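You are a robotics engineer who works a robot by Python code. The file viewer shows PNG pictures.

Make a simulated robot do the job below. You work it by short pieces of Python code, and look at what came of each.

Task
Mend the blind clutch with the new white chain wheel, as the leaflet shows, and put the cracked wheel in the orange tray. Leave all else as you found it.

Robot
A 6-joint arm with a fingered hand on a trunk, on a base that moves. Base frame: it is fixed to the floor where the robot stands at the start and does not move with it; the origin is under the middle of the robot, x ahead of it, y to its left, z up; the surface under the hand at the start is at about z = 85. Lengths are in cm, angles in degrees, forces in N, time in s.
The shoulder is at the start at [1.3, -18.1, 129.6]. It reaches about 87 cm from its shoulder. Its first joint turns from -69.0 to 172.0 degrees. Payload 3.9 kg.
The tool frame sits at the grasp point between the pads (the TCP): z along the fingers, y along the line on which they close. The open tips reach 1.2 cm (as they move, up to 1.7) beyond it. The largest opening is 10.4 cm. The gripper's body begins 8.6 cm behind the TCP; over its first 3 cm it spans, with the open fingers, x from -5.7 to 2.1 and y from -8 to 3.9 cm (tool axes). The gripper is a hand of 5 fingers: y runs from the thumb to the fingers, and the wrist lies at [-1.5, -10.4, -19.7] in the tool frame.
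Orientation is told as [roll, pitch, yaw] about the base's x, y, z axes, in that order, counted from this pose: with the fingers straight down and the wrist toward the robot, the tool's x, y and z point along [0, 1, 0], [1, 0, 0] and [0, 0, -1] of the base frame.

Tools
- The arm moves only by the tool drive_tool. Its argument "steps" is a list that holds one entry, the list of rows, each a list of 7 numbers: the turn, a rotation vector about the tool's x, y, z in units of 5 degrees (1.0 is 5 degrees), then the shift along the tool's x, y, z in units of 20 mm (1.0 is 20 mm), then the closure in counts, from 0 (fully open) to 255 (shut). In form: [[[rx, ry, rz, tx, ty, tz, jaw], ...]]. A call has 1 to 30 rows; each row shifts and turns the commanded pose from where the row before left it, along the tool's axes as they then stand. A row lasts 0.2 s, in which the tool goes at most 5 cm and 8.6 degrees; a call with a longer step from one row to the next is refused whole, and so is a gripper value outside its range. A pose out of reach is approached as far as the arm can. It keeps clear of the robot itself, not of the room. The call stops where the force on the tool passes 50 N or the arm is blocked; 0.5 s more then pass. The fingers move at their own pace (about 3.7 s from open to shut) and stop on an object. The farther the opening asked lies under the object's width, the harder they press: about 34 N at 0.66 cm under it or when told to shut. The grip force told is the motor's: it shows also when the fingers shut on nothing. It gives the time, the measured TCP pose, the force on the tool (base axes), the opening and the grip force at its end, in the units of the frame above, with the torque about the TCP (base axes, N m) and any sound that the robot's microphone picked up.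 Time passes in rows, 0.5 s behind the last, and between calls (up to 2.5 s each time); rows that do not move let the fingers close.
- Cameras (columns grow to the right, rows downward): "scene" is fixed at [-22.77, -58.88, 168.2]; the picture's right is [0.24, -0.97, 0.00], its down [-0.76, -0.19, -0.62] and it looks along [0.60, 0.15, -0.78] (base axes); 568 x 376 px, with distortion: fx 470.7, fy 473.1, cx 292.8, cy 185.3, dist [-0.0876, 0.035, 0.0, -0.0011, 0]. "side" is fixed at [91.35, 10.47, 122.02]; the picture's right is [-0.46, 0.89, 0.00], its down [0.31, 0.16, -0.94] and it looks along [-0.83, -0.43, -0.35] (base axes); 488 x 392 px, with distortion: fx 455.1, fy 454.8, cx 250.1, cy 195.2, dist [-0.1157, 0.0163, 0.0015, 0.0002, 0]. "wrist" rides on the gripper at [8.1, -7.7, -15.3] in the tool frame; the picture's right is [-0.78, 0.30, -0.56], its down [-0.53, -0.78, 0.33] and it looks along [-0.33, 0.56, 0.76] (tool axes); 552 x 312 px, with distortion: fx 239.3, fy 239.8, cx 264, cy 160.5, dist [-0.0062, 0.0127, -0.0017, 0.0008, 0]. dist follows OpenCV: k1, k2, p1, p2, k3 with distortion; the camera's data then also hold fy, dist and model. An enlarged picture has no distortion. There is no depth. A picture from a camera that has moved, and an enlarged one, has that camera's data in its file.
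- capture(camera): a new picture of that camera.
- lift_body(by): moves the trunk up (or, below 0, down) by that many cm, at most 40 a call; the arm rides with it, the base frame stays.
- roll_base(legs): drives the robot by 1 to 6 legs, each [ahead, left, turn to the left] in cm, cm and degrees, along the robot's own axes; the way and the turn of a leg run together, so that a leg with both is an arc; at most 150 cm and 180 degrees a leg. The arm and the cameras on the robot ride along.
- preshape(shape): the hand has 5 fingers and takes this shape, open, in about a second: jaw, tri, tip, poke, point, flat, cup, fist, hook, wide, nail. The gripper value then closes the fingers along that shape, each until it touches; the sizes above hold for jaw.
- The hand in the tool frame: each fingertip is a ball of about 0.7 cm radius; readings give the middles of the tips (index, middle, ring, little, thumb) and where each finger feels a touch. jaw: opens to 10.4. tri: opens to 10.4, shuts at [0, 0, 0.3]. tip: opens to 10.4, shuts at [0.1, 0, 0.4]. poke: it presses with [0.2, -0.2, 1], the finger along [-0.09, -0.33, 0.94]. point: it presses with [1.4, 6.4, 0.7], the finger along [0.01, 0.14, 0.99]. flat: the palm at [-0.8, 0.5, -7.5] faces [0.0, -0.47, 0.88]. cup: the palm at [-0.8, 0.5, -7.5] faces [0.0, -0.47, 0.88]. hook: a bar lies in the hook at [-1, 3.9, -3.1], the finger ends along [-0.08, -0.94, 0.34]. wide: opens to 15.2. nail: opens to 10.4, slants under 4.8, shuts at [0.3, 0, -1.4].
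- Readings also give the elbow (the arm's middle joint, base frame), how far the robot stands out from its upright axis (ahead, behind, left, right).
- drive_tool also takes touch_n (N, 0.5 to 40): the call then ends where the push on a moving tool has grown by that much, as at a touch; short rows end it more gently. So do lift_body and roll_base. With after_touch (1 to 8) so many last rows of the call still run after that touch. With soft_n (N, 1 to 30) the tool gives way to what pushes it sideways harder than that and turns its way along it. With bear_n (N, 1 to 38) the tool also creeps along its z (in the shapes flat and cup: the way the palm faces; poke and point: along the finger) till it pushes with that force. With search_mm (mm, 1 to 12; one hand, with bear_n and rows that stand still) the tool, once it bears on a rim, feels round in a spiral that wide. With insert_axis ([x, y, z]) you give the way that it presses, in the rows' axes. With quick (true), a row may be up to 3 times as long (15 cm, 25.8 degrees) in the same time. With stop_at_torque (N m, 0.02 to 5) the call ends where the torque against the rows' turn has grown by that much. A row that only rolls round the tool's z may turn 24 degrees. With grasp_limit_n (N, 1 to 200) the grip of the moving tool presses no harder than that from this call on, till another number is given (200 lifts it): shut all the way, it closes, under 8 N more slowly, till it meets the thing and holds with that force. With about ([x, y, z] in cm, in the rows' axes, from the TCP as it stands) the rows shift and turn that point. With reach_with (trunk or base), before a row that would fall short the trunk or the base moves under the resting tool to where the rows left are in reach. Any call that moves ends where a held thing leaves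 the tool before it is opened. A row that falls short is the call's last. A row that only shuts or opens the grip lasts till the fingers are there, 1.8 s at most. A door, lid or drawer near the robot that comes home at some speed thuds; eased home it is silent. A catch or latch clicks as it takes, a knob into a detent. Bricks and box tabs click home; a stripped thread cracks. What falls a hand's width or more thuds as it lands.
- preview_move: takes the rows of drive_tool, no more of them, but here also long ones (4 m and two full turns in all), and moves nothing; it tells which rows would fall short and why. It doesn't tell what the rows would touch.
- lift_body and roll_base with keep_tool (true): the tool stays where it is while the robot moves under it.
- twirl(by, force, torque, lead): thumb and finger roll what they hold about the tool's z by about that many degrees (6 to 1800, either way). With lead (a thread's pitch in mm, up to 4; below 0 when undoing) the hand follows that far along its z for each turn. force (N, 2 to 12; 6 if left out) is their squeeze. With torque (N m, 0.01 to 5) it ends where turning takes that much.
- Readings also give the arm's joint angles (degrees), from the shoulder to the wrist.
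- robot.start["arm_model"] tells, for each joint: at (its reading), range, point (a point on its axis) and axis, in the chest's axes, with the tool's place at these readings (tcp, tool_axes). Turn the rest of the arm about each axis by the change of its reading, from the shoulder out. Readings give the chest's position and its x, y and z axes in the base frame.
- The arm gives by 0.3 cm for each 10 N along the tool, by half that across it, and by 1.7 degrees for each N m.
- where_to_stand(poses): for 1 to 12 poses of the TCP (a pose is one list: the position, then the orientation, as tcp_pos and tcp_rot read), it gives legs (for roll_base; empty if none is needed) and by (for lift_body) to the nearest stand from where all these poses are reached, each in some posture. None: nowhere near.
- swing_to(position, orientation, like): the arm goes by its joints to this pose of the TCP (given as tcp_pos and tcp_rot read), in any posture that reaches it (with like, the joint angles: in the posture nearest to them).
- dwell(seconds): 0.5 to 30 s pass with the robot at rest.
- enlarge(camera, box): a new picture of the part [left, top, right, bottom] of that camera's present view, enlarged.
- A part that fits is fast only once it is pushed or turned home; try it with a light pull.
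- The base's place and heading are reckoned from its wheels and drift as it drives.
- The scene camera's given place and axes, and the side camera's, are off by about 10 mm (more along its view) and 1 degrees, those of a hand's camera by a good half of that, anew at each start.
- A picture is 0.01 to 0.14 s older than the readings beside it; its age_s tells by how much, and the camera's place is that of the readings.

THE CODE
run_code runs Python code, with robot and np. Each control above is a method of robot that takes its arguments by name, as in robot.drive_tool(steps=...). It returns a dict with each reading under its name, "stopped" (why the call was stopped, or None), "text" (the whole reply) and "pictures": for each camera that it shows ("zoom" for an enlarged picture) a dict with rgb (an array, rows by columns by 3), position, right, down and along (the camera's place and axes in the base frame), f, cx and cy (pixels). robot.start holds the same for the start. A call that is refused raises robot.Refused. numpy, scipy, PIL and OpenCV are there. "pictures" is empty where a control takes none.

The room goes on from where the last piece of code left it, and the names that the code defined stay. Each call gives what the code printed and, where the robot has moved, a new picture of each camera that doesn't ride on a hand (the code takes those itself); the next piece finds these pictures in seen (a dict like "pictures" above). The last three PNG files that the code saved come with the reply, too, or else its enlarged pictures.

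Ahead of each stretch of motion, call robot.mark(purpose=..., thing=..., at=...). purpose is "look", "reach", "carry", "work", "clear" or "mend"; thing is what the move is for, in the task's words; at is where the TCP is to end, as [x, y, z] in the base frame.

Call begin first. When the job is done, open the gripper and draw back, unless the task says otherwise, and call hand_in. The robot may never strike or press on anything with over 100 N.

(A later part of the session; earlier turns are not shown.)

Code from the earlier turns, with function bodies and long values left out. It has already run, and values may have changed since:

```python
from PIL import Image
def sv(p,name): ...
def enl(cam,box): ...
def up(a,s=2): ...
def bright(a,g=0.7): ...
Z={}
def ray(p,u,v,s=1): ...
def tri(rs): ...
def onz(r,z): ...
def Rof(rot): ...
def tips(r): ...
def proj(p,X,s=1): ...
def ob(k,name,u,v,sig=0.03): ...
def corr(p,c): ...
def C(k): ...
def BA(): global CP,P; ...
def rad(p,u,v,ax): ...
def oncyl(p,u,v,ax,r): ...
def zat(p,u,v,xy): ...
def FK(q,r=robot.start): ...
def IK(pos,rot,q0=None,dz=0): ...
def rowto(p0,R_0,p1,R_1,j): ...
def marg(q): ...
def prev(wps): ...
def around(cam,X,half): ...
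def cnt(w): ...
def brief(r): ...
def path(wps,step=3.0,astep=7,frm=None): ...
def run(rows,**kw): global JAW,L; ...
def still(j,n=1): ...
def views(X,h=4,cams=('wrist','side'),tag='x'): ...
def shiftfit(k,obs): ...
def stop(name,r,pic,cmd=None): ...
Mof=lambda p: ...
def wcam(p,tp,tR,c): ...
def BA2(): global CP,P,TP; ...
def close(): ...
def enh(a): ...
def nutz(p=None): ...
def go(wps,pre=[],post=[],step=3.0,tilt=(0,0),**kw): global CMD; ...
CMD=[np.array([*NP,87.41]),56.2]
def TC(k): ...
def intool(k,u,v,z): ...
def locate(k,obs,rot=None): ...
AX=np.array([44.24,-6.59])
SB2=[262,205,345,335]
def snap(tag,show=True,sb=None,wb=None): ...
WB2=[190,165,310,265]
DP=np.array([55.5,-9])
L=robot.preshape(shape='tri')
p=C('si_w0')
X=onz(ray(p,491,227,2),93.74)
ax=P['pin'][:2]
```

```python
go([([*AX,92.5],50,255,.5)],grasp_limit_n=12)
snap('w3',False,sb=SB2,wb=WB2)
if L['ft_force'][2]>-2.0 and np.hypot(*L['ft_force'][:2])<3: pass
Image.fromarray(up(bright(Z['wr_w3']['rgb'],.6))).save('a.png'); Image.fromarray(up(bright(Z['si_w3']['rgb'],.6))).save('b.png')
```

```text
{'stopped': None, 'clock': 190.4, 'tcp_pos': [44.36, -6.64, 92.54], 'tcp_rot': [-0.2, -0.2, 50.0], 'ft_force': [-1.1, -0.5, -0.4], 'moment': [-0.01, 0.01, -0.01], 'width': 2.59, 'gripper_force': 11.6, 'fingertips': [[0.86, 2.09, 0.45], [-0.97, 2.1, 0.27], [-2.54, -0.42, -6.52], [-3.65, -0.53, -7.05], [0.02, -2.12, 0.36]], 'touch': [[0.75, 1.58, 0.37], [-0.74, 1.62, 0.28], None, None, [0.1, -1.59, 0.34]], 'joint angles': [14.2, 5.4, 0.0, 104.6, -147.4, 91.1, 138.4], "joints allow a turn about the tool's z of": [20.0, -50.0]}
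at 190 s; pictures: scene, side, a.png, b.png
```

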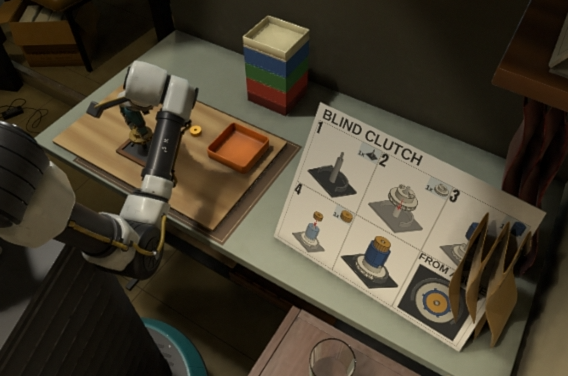

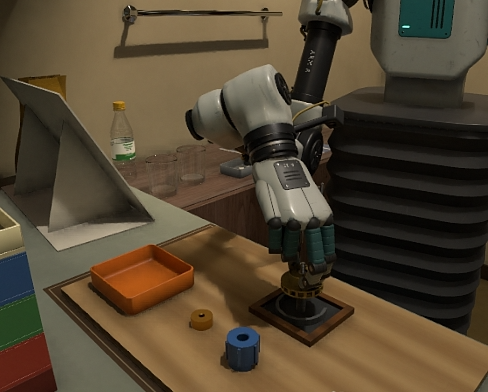

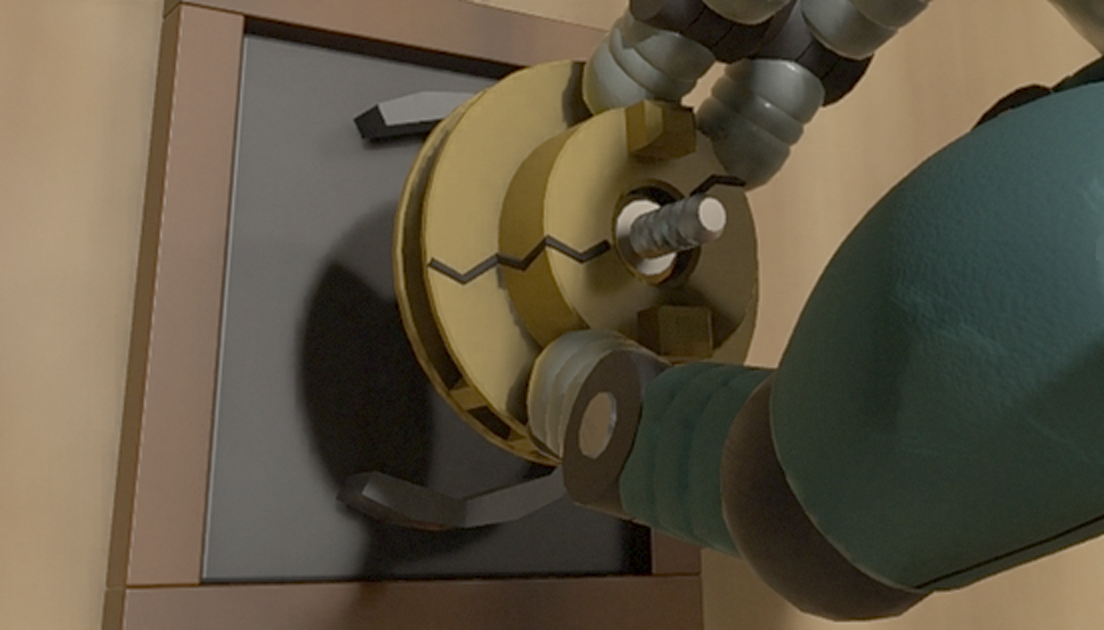

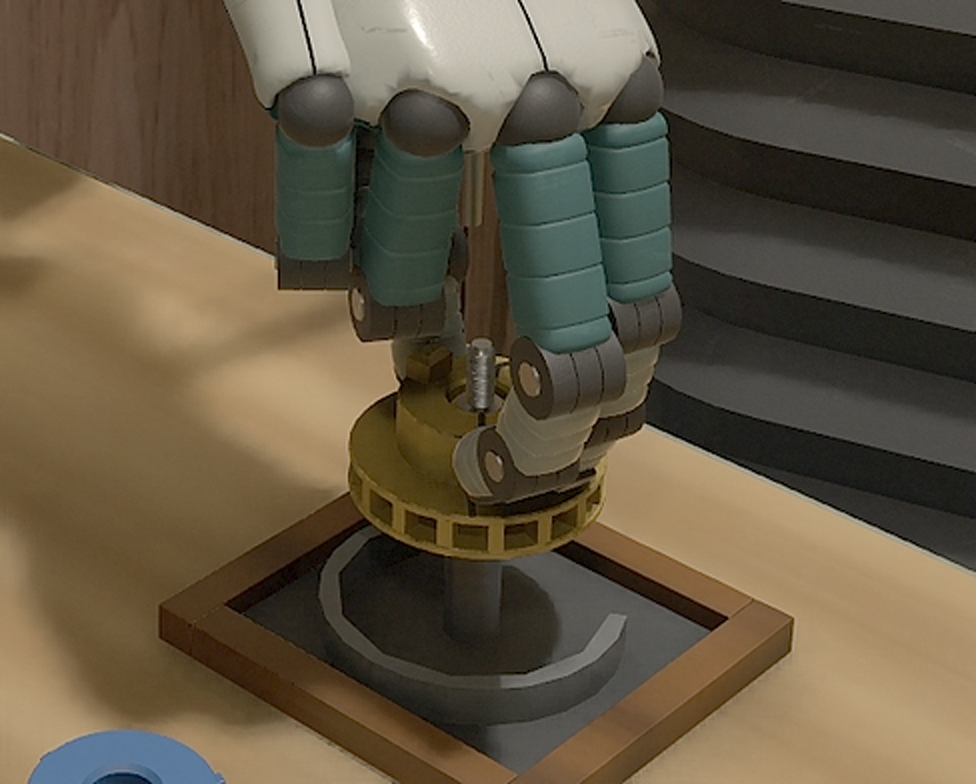

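```python
p=C('si_t'); TR=np.mean([onz(ray(p,u,v-784,2),89.25) for u,v in [(75,1118),(572,925),(900,1108),(385,1358)]],0)[:2]; print(TR)
go([([*AX,96.5],50,255,.7)])
snap('w4',False,sb=SB2,wb=WB2)
TR=TR-[0.4,0.2]
go([([44.6,-9,96.8],50,255,1.3),([47.3,-24,95.5],43,255,3),([*TR,93.3],40,255,2),([*TR,89.3],40,255,1)])
go([([*TR,88.1],40,255,0.15)],touch_n=1.5)
snap('w5',sb=[80,225,205,325],wb=[170,120,350,300])
```

```text
[ 48.54 -28.83]
{'stopped': None, 'clock': 192.0, 'tcp_pos': [44.25, -6.52, 96.54], 'tcp_rot': [-0.2, -0.3, 50.0], 'ft_force': [0.3, 0.0, -0.3], 'moment': [0.01, 0.02, 0.0], 'width': 2.53, 'gripper_force': 11.8, 'fingertips': [[0.88, 2.14, 0.47], [-0.97, 2.1, 0.27], [-2.54, -0.42, -6.52], [-3.65, -0.53, -7.05], [0.02, -2.12, 0.36]], 'touch': [[0.74, 1.56, 0.41], [-0.73, 1.6, 0.25], None, None, [0.14, -1.64, 0.32]], 'joint angles': [17.7, 5.7, 0.0, 108.2, -146.7, 97.2, 142.0], "joints allow a turn about the tool's z of": [20.0, -40.0]}
{'stopped': None, 'clock': 195.4, 'tcp_pos': [48.13, -29.04, 89.35], 'tcp_rot': [0.0, 0.0, 39.9], 'ft_force': [-1.0, 0.0, -0.4], 'moment': [0.0, 0.0, -0.03], 'width': 2.52, 'gripper_force': 11.8, 'fingertips': [[0.88, 2.14, 0.47], [-0.97, 2.1, 0.27], [-2.54, -0.42, -6.52], [-3.65, -0.53, -7.05], [0.02, -2.12, 0.36]], 'touch': [[0.74, 1.49, 0.39], [-0.71, 1.58, 0.25], None, None, [0.06, -1.67, 0.37]], 'joint angles': [15.1, 36.6, 0.0, 82.4, -118.0, 72.0, 133.2], "joints allow a turn about the tool's z of": [30.0, -80.0]}
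{'stopped': "stopped in row 7: the force on the tool changed by as much as was asked; the commanded pose now lies on the row's line, as far along as the tool got", 'clock': 197.2, 'tcp_pos': [48.09, -28.94, 88.85], 'tcp_rot': [0.0, 0.0, 39.9], 'ft_force': [0.7, 0.2, 0.0], 'moment': [0.01, 0.0, -0.02], 'width': 2.52, 'gripper_force': 12.1, 'fingertips': [[0.88, 2.14, 0.47], [-0.97, 2.1, 0.27], [-2.54, -0.42, -6.52], [-3.65, -0.53, -7.05], [0.02, -2.12, 0.36]], 'touch': [[0.68, 1.56, 0.36], [-0.76, 1.64, 0.28], None, None, [0.18, -1.67, 0.32]], 'joint angles': [15.0, 36.3, 0.0, 81.7, -118.2, 71.4, 132.5], "joints allow a turn about the tool's z of": [30.0, -80.0], 'stopped in row 7': "the force on the tool changed by as much as was asked; the commanded pose now lies on the row's line, as far along as the tool got"}
at 197 s; pictures: scene, side, a.png, b.png
```

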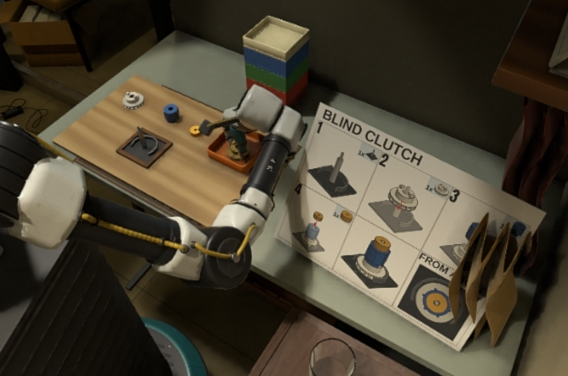

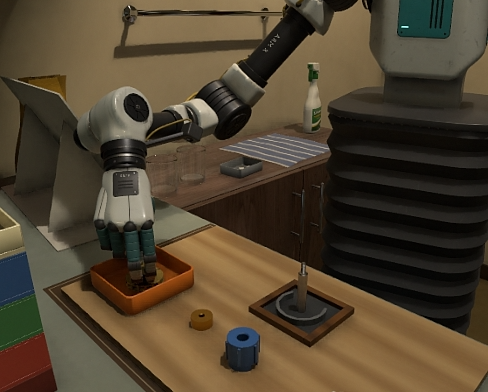

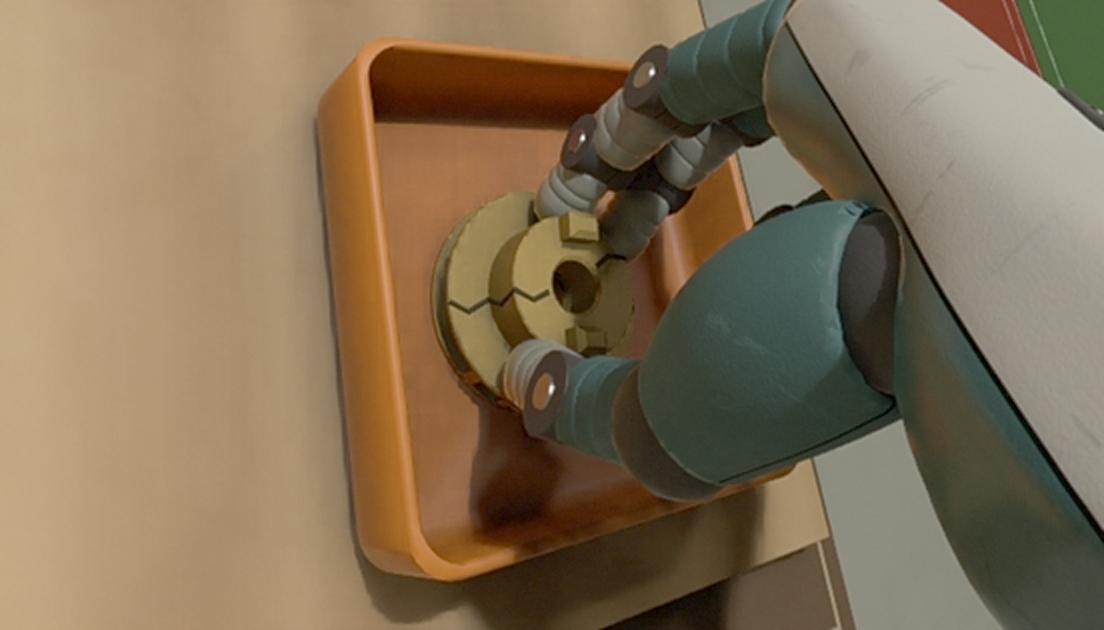

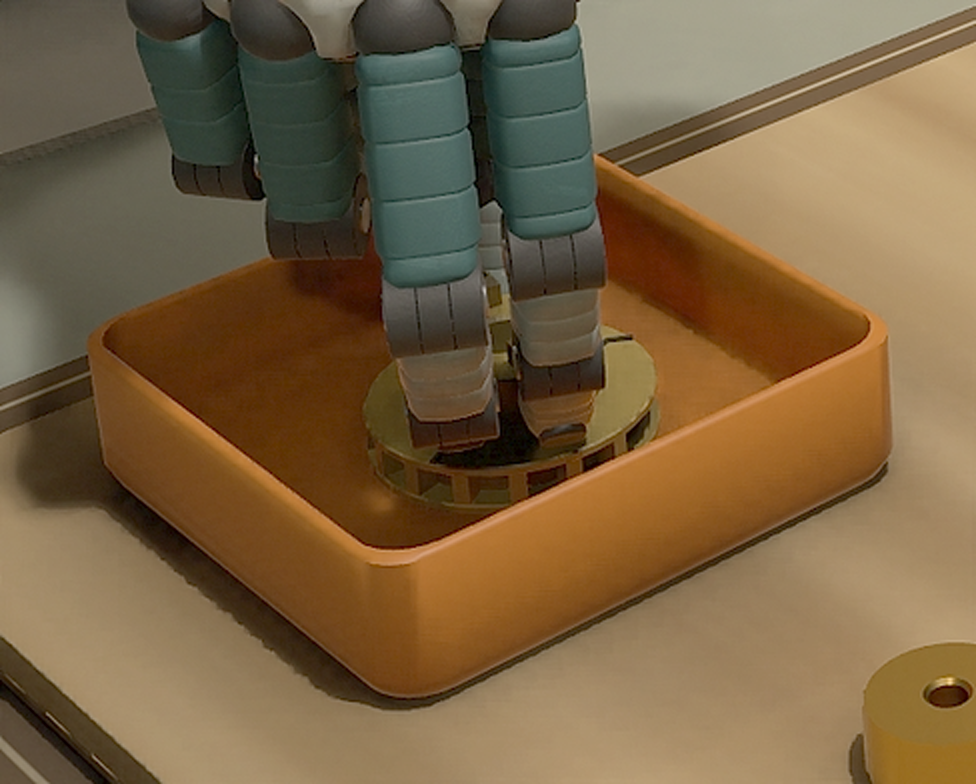

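```python
CMD[0][2]=88.75
robot.mark(purpose='clear',thing='cracked wheel',at=[*TR,93])
run(still(cnt(4.6),1))
WP=np.array([58.7,3.5])
robot.mark(purpose='reach',thing='new white chain wheel',at=[*WP,88.4])
go([([*TR,92.3],40,cnt(4.6),1.3),([49.5,-25,94.5],42,cnt(5.2),2.4),([57,-1.5,94.5],50,cnt(5.2),3.6),([*WP,92.8],52,cnt(5.2),2),([*WP,90.8],52,cnt(5.2),1)])
snap('v0',wb=WB2,sb=[290,310,400,392])
```

```text
{'stopped': None, 'clock': 198.6, 'tcp_pos': [48.07, -28.93, 88.85], 'tcp_rot': [0.0, 0.0, 39.9], 'ft_force': [0.1, 0.5, -0.2], 'mean force': [0.1, 0.05, 0.2], 'moment': [-0.02, -0.01, 0.05], 'width': 4.52, 'gripper_force': 0.1, 'fingertips': [[0.85, 3.06, 0.38], [-0.9, 2.96, 0.39], [-2.5, -0.67, -5.84], [-3.72, -0.67, -6.45], [-0.02, -3.12, 0.32]], 'joint angles': [15.0, 36.3, 0.0, 81.7, -118.2, 71.4, 132.5], "joints allow a turn about the tool's z of": [30.0, -80.0]}
{'stopped': None, 'clock': 202.4, 'tcp_pos': [58.7, 3.39, 90.73], 'tcp_rot': [-0.3, -0.3, 52.1], 'ft_force': [-0.4, 0.4, -0.7], 'moment': [-0.01, -0.03, 0.0], 'width': 4.97, 'gripper_force': 0.1, 'fingertips': [[0.91, 3.25, 0.34], [-0.86, 3.31, 0.39], [-2.53, -0.72, -5.68], [-3.62, -0.8, -6.17], [0.07, -3.24, 0.3]], 'joint angles': [38.7, -8.3, 0.0, 61.3, -158.9, 74.4, 130.3], "joints allow a turn about the tool's z of": [0.0, -40.0]}
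at 202 s; pictures: scene, side, a.png, b.png
```

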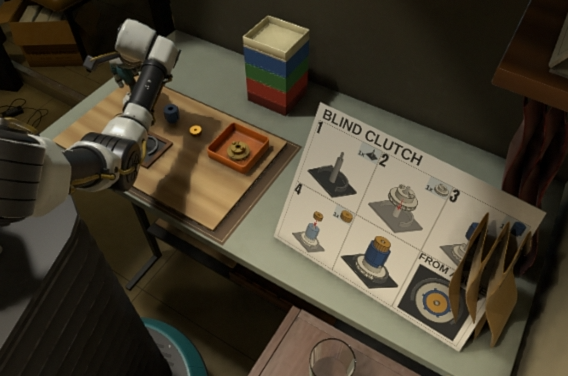

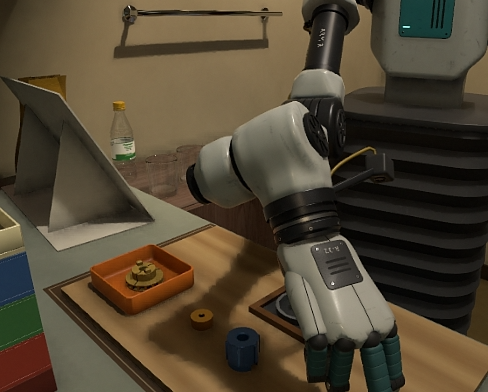

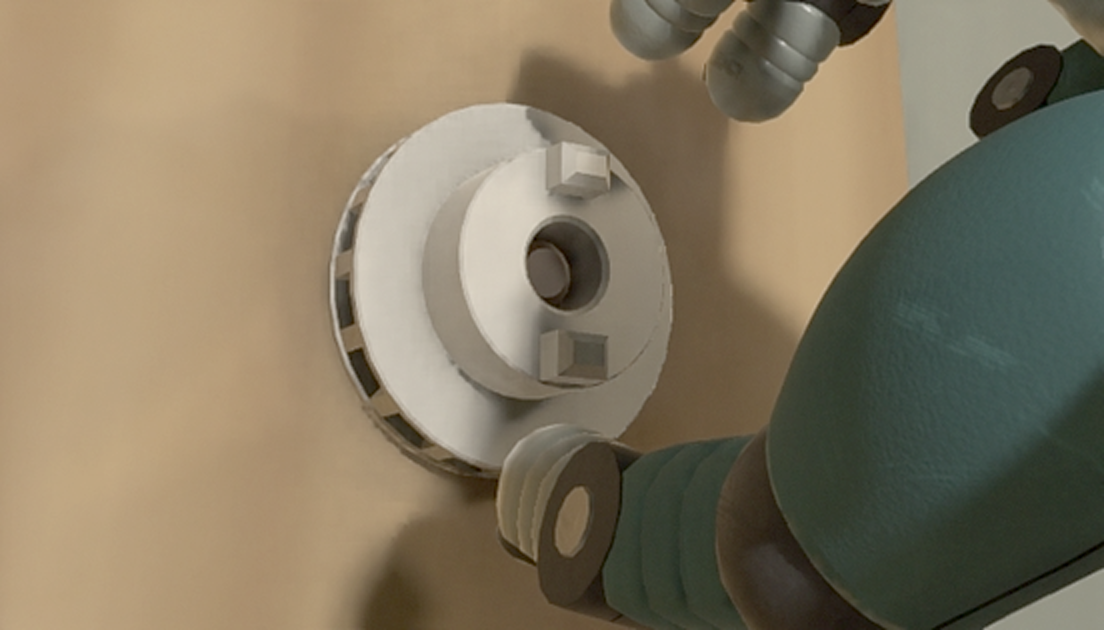

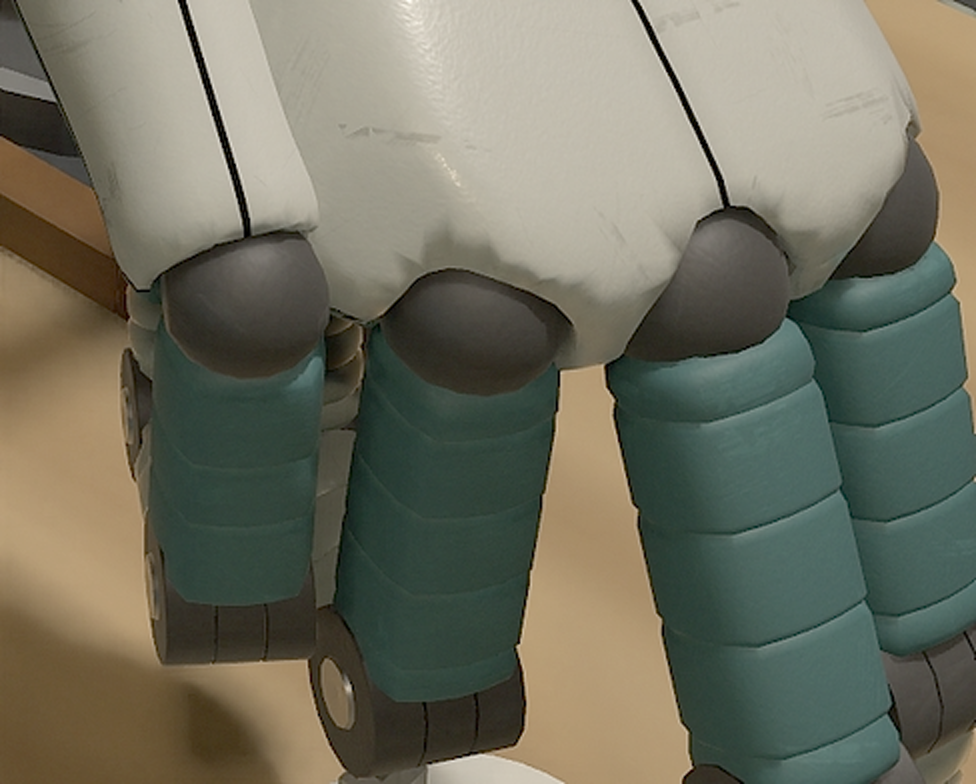

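```python
WP=WP+[.08,.02]
go([([*WP,88.45],52,cnt(4.6),.6)],post=still(cnt(4.6),1)+still(255,4),grasp_limit_n=12,tilt=(-.15,-.15))
snap('v1',False,wb=WB2)
robot.mark(purpose='carry',thing='new white chain wheel',at=[*AX,88.8])
go([([*WP,91],52,255,.5)])
snap('v2',False,wb=WB2)
Image.fromarray(np.vstack([up(bright(Z[k]['rgb'],.7)) for k in('wr_v1','wr_v2')])).save('a.png')
Image.fromarray(up(bright(Z['wr_w4']['rgb'],.6))).save('b.png'); Image.fromarray(up(bright(Z['si_w4']['rgb'],.6))).save('c.png')
```

```text
{'stopped': None, 'clock': 205.9, 'tcp_pos': [58.8, 3.56, 88.47], 'tcp_rot': [0.2, 0.0, 52.2], 'ft_force': [-0.2, 1.7, 0.8], 'mean force': [0.52, 1.03, -0.11], 'moment': [0.04, 0.01, 0.02], 'width': 2.44, 'gripper_force': 12.1, 'fingertips': [[0.89, 1.85, 0.52], [-0.9, 1.99, 0.39], [-2.57, -0.62, -6.41], [-3.7, -0.51, -7.01], [0.02, -2.25, 0.34]], 'touch': [[0.65, 1.59, 0.5], [-0.78, 1.38, 0.41], None, None, [0.11, -1.69, 0.34]], 'joint angles': [38.6, -7.9, 0.0, 57.1, -158.1, 70.9, 128.7], "joints allow a turn about the tool's z of": [10.0, -30.0]}
{'stopped': None, 'clock': 207.5, 'tcp_pos': [58.88, 3.77, 91.15], 'tcp_rot': [0.1, 0.0, 52.2], 'ft_force': [0.8, 0.4, -0.4], 'moment': [0.0, 0.0, 0.02], 'width': 2.37, 'gripper_force': 12.4, 'fingertips': [[0.89, 1.85, 0.52], [-0.9, 1.99, 0.39], [-2.45, -0.44, -6.53], [-3.74, -0.54, -7.19], [-0.17, -2.26, 0.34]], 'touch': [[0.63, 1.52, 0.39], [-0.8, 1.34, 0.44], None, None, [0.0, -1.66, 0.32]], 'joint angles': [39.2, -8.3, 0.0, 61.2, -159.0, 75.1, 130.7], "joints allow a turn about the tool's z of": [0.0, -40.0]}
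at 207 s; pictures: scene, side, a.png, b.png, c.png
```

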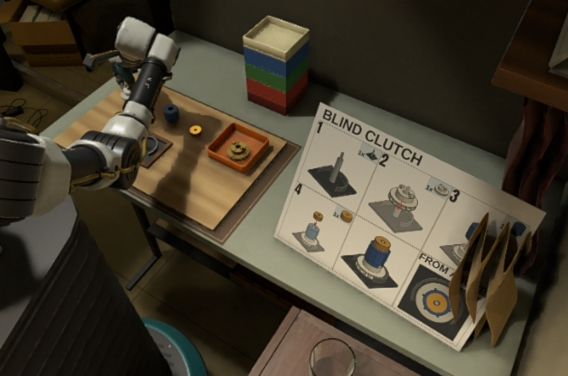

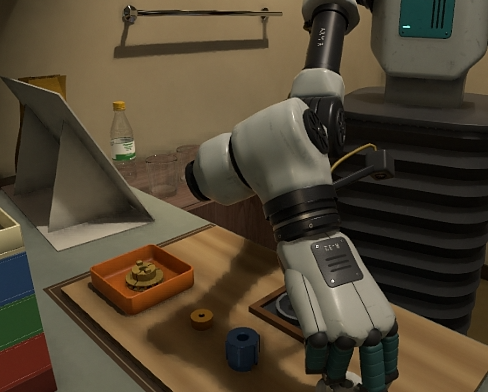

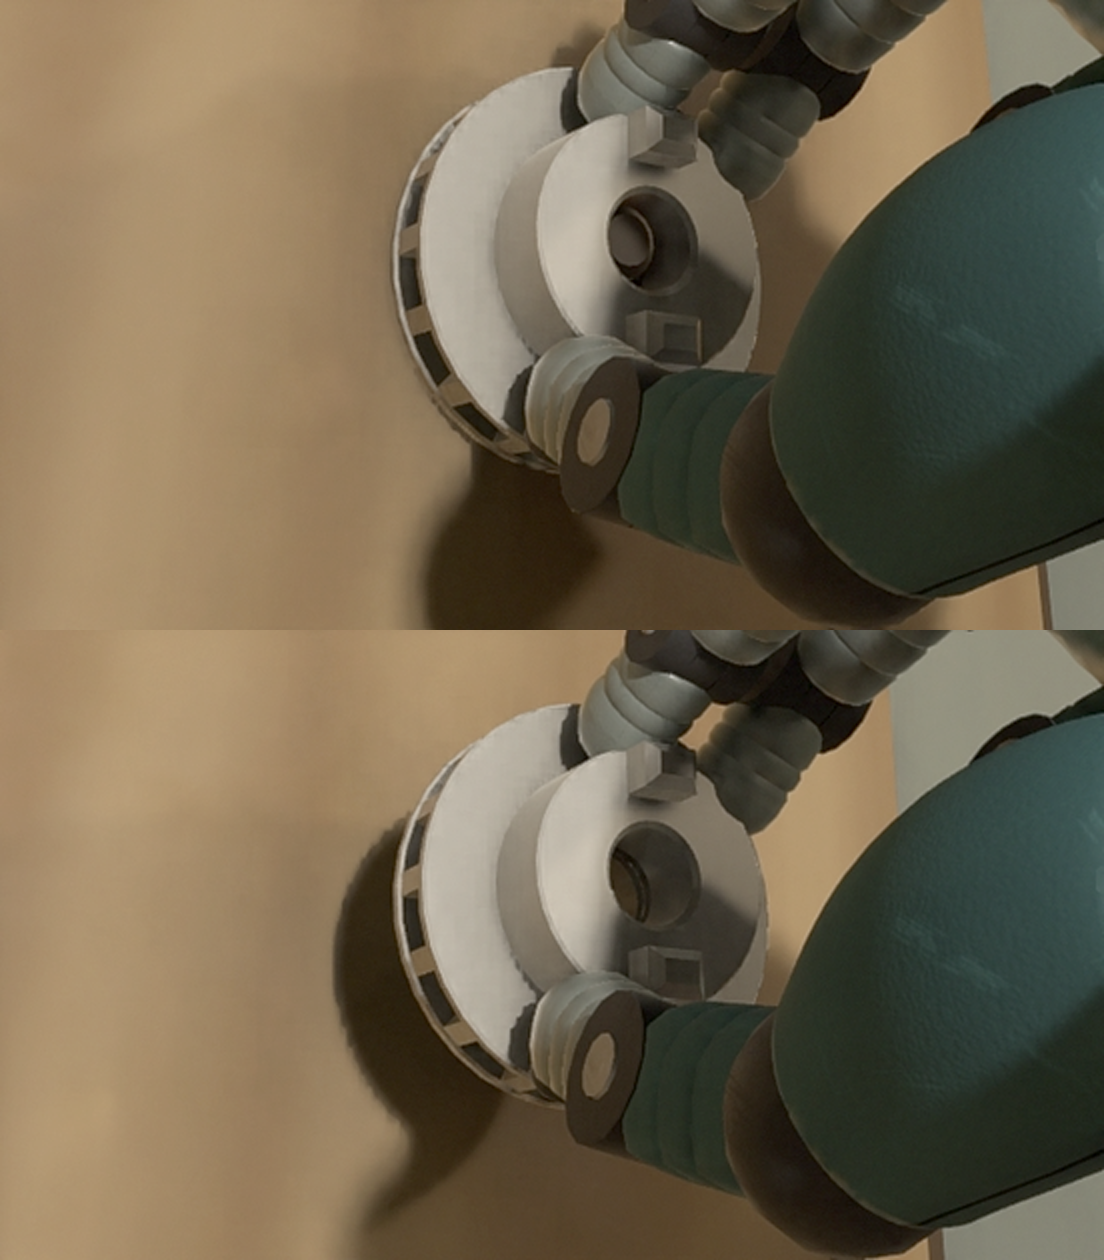

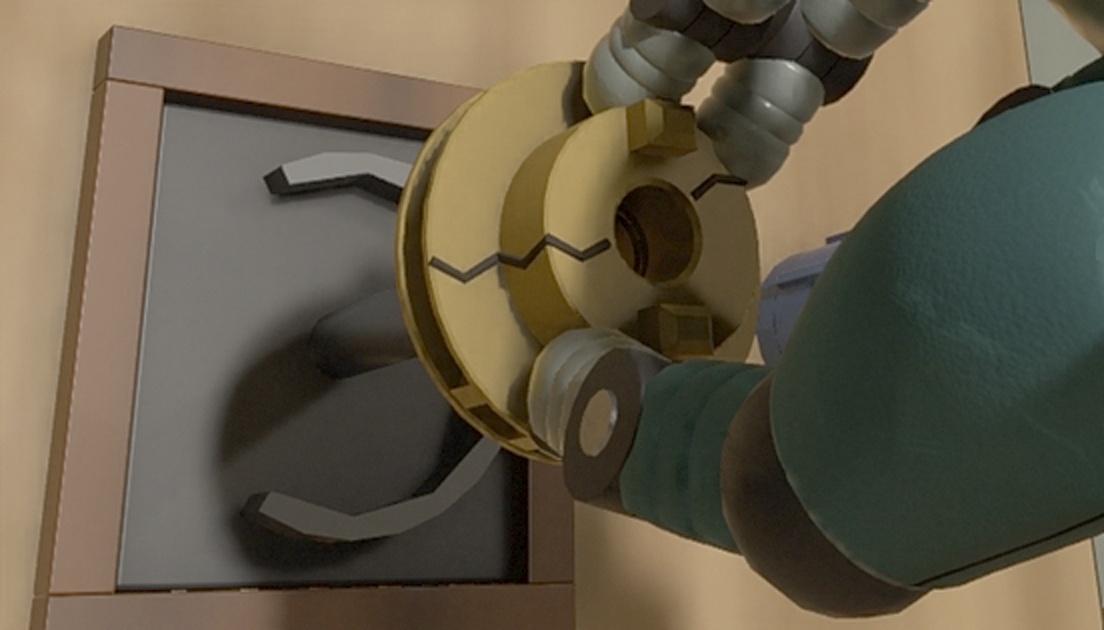

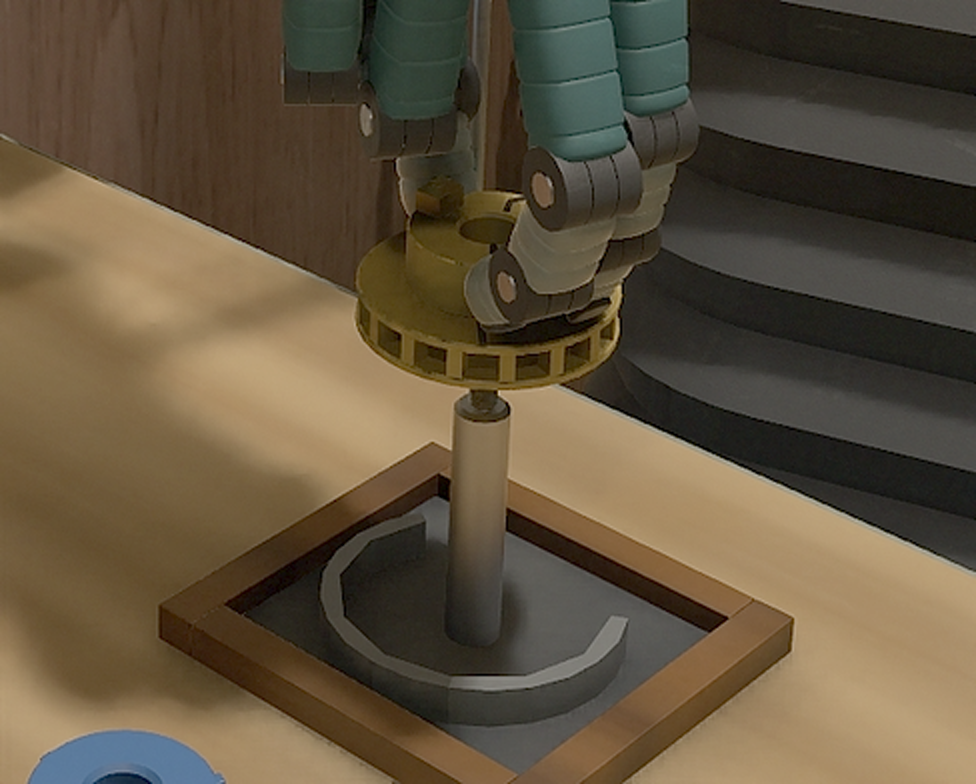

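```python
d=intool('wr_v2',655,245,-.1)-intool('wr_w4',659,233,-.1); print(d)
A2=AX-(Rof([0,0,50])@d)[:2]; print(A2)
go([([57.5,2.7,94],52,255,1.6),([53,-.5,96.8],51,255,2.5),([46,-5.3,97],50,255,2.5),([*A2,96.5],50,255,1)])
snap('v3',sb=SB2,wb=WB2)
```

```text
[ 0.   -0.18 -0.  ]
[44.35 -6.46]
{'stopped': None, 'clock': 210.4, 'tcp_pos': [44.42, -6.36, 96.46], 'tcp_rot': [-0.1, -0.1, 50.1], 'ft_force': [-0.2, 0.1, 0.2], 'moment': [0.01, -0.02, -0.02], 'width': 2.49, 'gripper_force': 12.1, 'fingertips': [[0.89, 1.85, 0.52], [-0.9, 1.99, 0.39], [-2.45, -0.44, -6.53], [-3.74, -0.54, -7.19], [-0.17, -2.26, 0.34]], 'touch': [[0.61, 1.5, 0.42], [-0.82, 1.43, 0.4], None, None, [0.0, -1.68, 0.29]], 'joint angles': [18.2, 5.2, 0.0, 107.8, -147.2, 97.6, 142.0], "joints allow a turn about the tool's z of": [20.0, -40.0]}
at 210 s; pictures: scene, side, a.png, b.png
```

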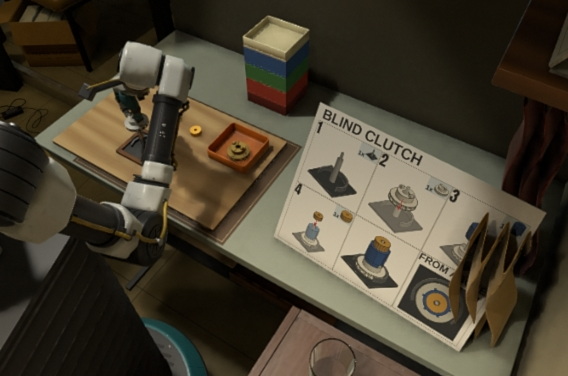

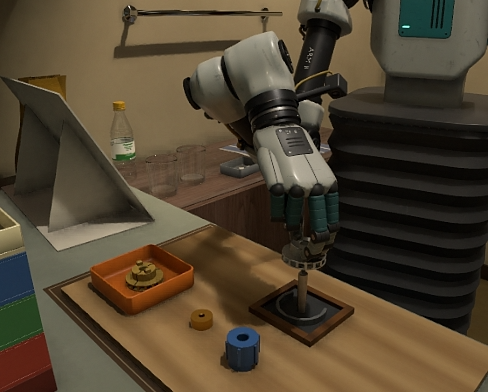

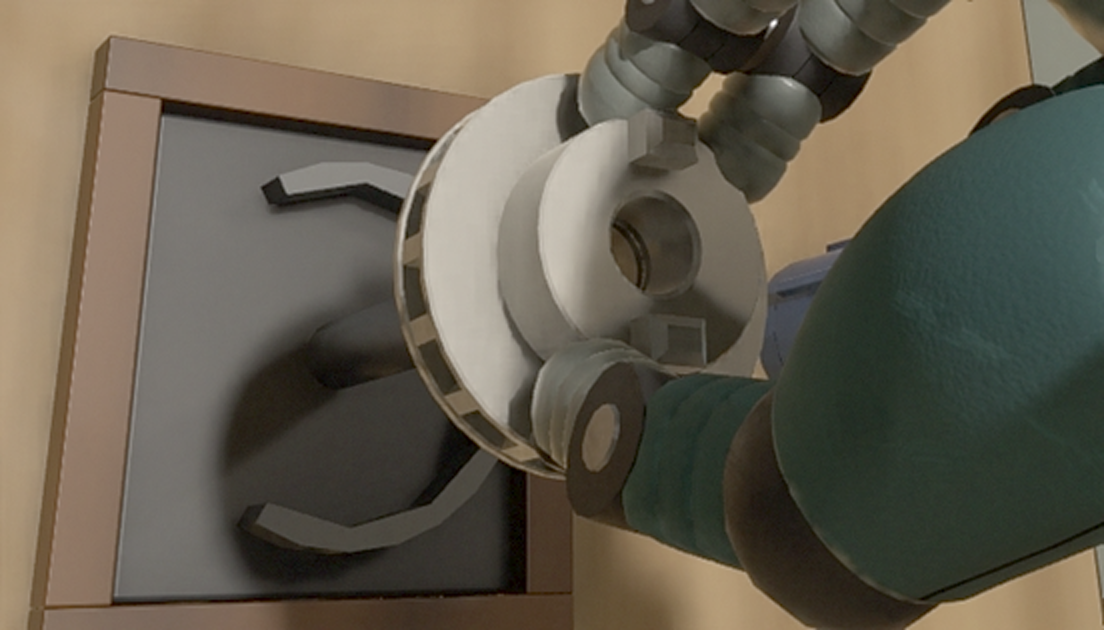

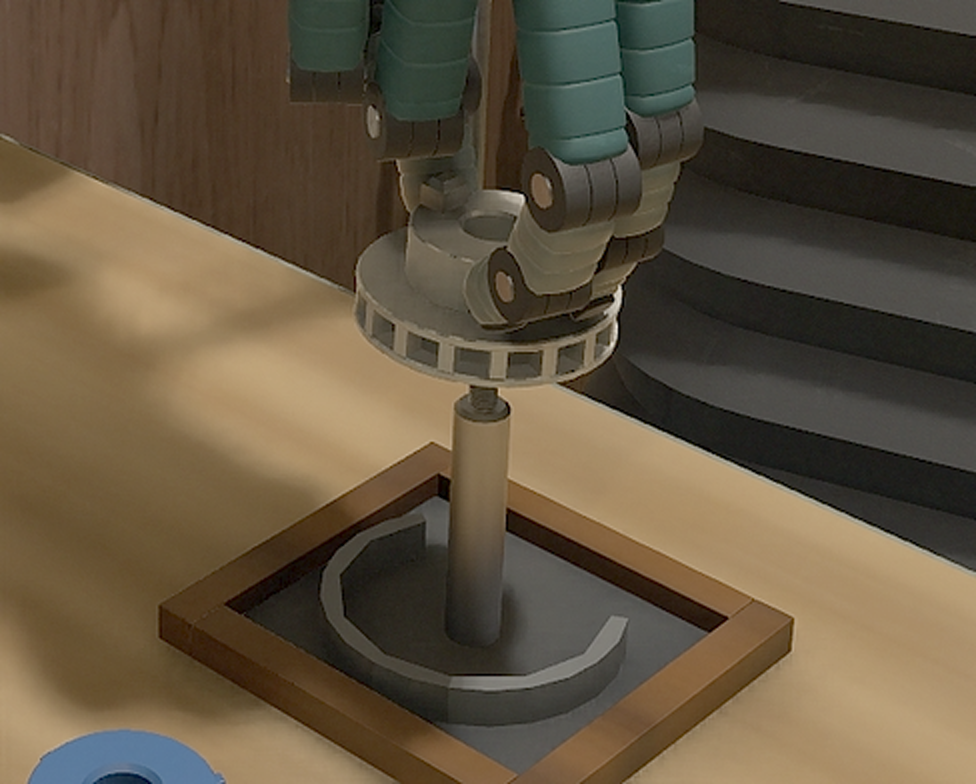

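```python
go([([*A2,93.6],50,255,.3),([*A2,89.4],50,255,.45),([*A2,88.3],50,255,.16)],touch_n=4)
snap('v4',wb=WB2)
```

```text
{'stopped': "stopped in row 27: the force on the tool changed by as much as was asked; the commanded pose now lies on the row's line, as far along as the tool got", 'clock': 216.2, 'tcp_pos': [44.35, -6.42, 88.8], 'tcp_rot': [-0.1, -0.1, 50.1], 'ft_force': [-0.8, -1.0, 1.2], 'moment': [0.03, 0.0, -0.05], 'width': 2.51, 'gripper_force': 12.1, 'fingertips': [[0.91, 1.84, 0.37], [-0.75, 1.88, 0.46], [-2.45, -0.44, -6.53], [-3.74, -0.54, -7.19], [0.01, -2.33, 0.3]], 'touch': [[0.6, 1.5, 0.45], [-0.56, 1.49, 0.4], None, None, [0.04, -1.77, 0.17]], 'joint angles': [11.7, 4.7, 0.0, 100.3, -147.9, 85.7, 134.9], "joints allow a turn about the tool's z of": [20.0, -60.0], 'stopped in row 27': "the force on the tool changed by as much as was asked; the commanded pose now lies on the row's line, as far along as the tool got"}
at 216 s; pictures: scene, side, a.png, b.png
```

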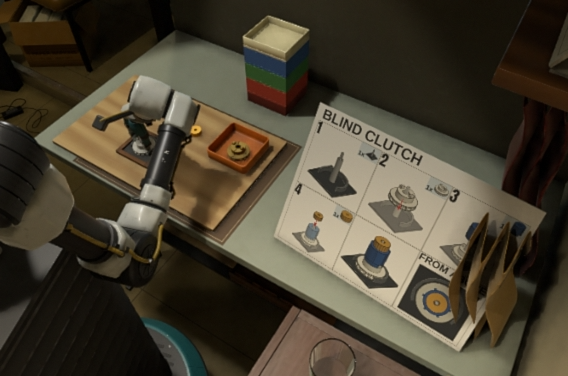

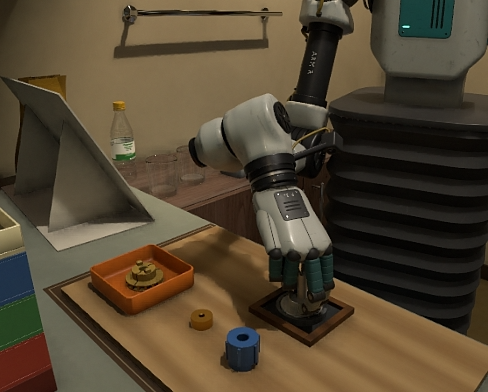

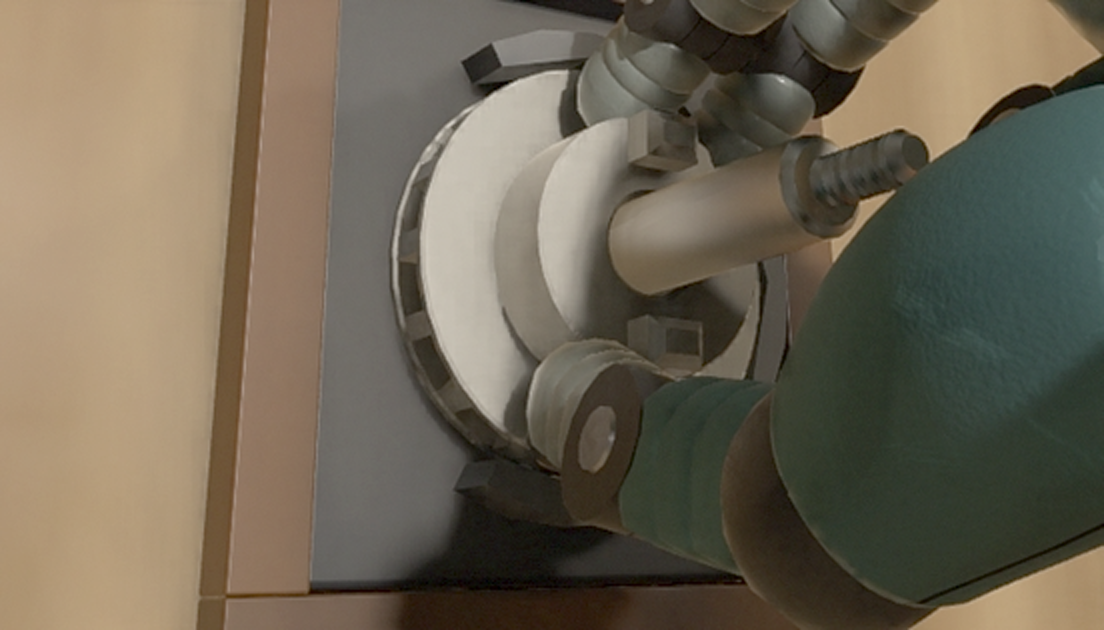

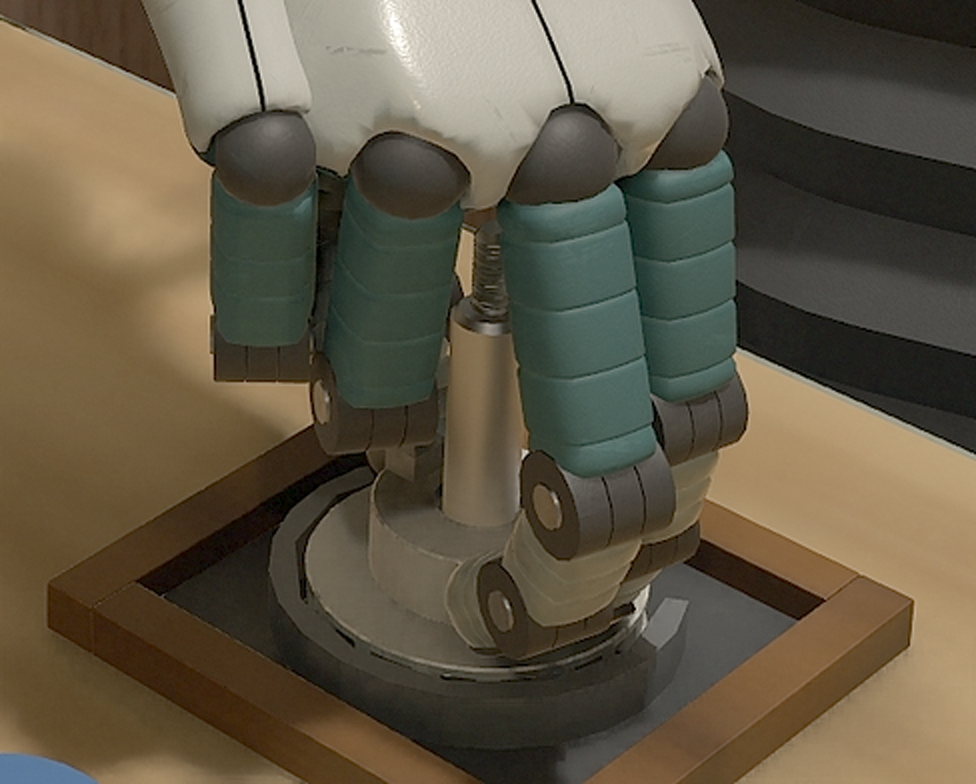

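```python
CMD[0][2]=88.76
robot.mark(purpose='clear',thing='new white chain wheel',at=[*A2,95.5])
run(still(cnt(4.8),1))
robot.mark(purpose='reach',thing='blue drum of the blind clutch',at=[*DP,89.15])
go([([*A2,90.3],50,cnt(5),.8),([*A2,95.8],50,cnt(7),2),([47,-7,96.6],48,0,1.6),([53.5,-8.6,95.5],43,0,2.4),([*DP,93.5],42,0,1.5)])
L=robot.preshape(shape='tip')
go([([*DP,89.15],42,cnt(5.0),.55)])
snap('d6',False,sb=[200,315,285,390],wb=WB2)
Z['si_v5']=enl('side',[272,255,332,325]); Z['sc_v5']=enl('scene',[120,122,168,164])
Image.fromarray(np.vstack([up(bright(Z[k]['rgb'],.7)) for k in('wr_d5','wr_d6')])).save('a.png')
Image.fromarray(up(bright(Z['si_v5']['rgb'],.7))).save('b.png'); Image.fromarray(up(bright(Z['sc_v5']['rgb'],.7))).save('c.png')
```

```text
{'stopped': None, 'clock': 217.8, 'tcp_pos': [44.36, -6.42, 88.75], 'tcp_rot': [-0.1, -0.1, 50.1], 'ft_force': [-0.6, -0.5, 0.0], 'mean force': [-0.16, -0.04, 0.63], 'moment': [-0.02, 0.01, -0.01], 'width': 4.89, 'gripper_force': 0.1, 'fingertips': [[0.86, 3.06, 0.41], [-0.83, 3.2, 0.44], [-2.44, -0.76, -5.67], [-3.65, -0.77, -6.2], [0.0, -3.24, 0.29]], 'joint angles': [11.7, 4.7, 0.0, 100.3, -148.0, 85.7, 134.9], "joints allow a turn about the tool's z of": [20.0, -60.0]}
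{'stopped': None, 'clock': 220.8, 'tcp_pos': [55.64, -9.06, 93.6], 'tcp_rot': [-0.2, 0.0, 42.2], 'ft_force': [0.1, -0.7, 0.9], 'moment': [0.02, -0.03, 0.0], 'width': 10.32, 'gripper_force': 0.1, 'fingertips': [[0.75, 5.76, 0.45], [-0.76, 5.92, 0.32], [-2.38, -0.71, -5.57], [-3.65, -0.89, -6.03], [-0.02, -5.92, 0.24]], 'joint angles': [30.5, 6.2, 0.0, 82.0, -149.9, 83.6, 140.2], "joints allow a turn about the tool's z of": [20.0, -80.0]}
{'stopped': None, 'clock': 224.4, 'tcp_pos': [55.62, -9.05, 89.29], 'tcp_rot': [-0.2, -0.1, 42.2], 'ft_force': [1.0, -0.2, 1.2], 'moment': [-0.02, -0.02, 0.03], 'width': 4.94, 'gripper_force': 0.1, 'fingertips': [[0.08, 3.18, 0.42], [-0.91, -0.4, -4.7], [-2.38, -0.71, -5.57], [-3.52, -0.77, -6.16], [-0.01, -3.37, 0.22]], 'joint angles': [28.0, 6.0, 0.0, 77.4, -149.5, 77.3, 136.8], "joints allow a turn about the tool's z of": [20.0, -70.0]}
at 224 s; pictures: scene, side, a.png, b.png, c.png
```

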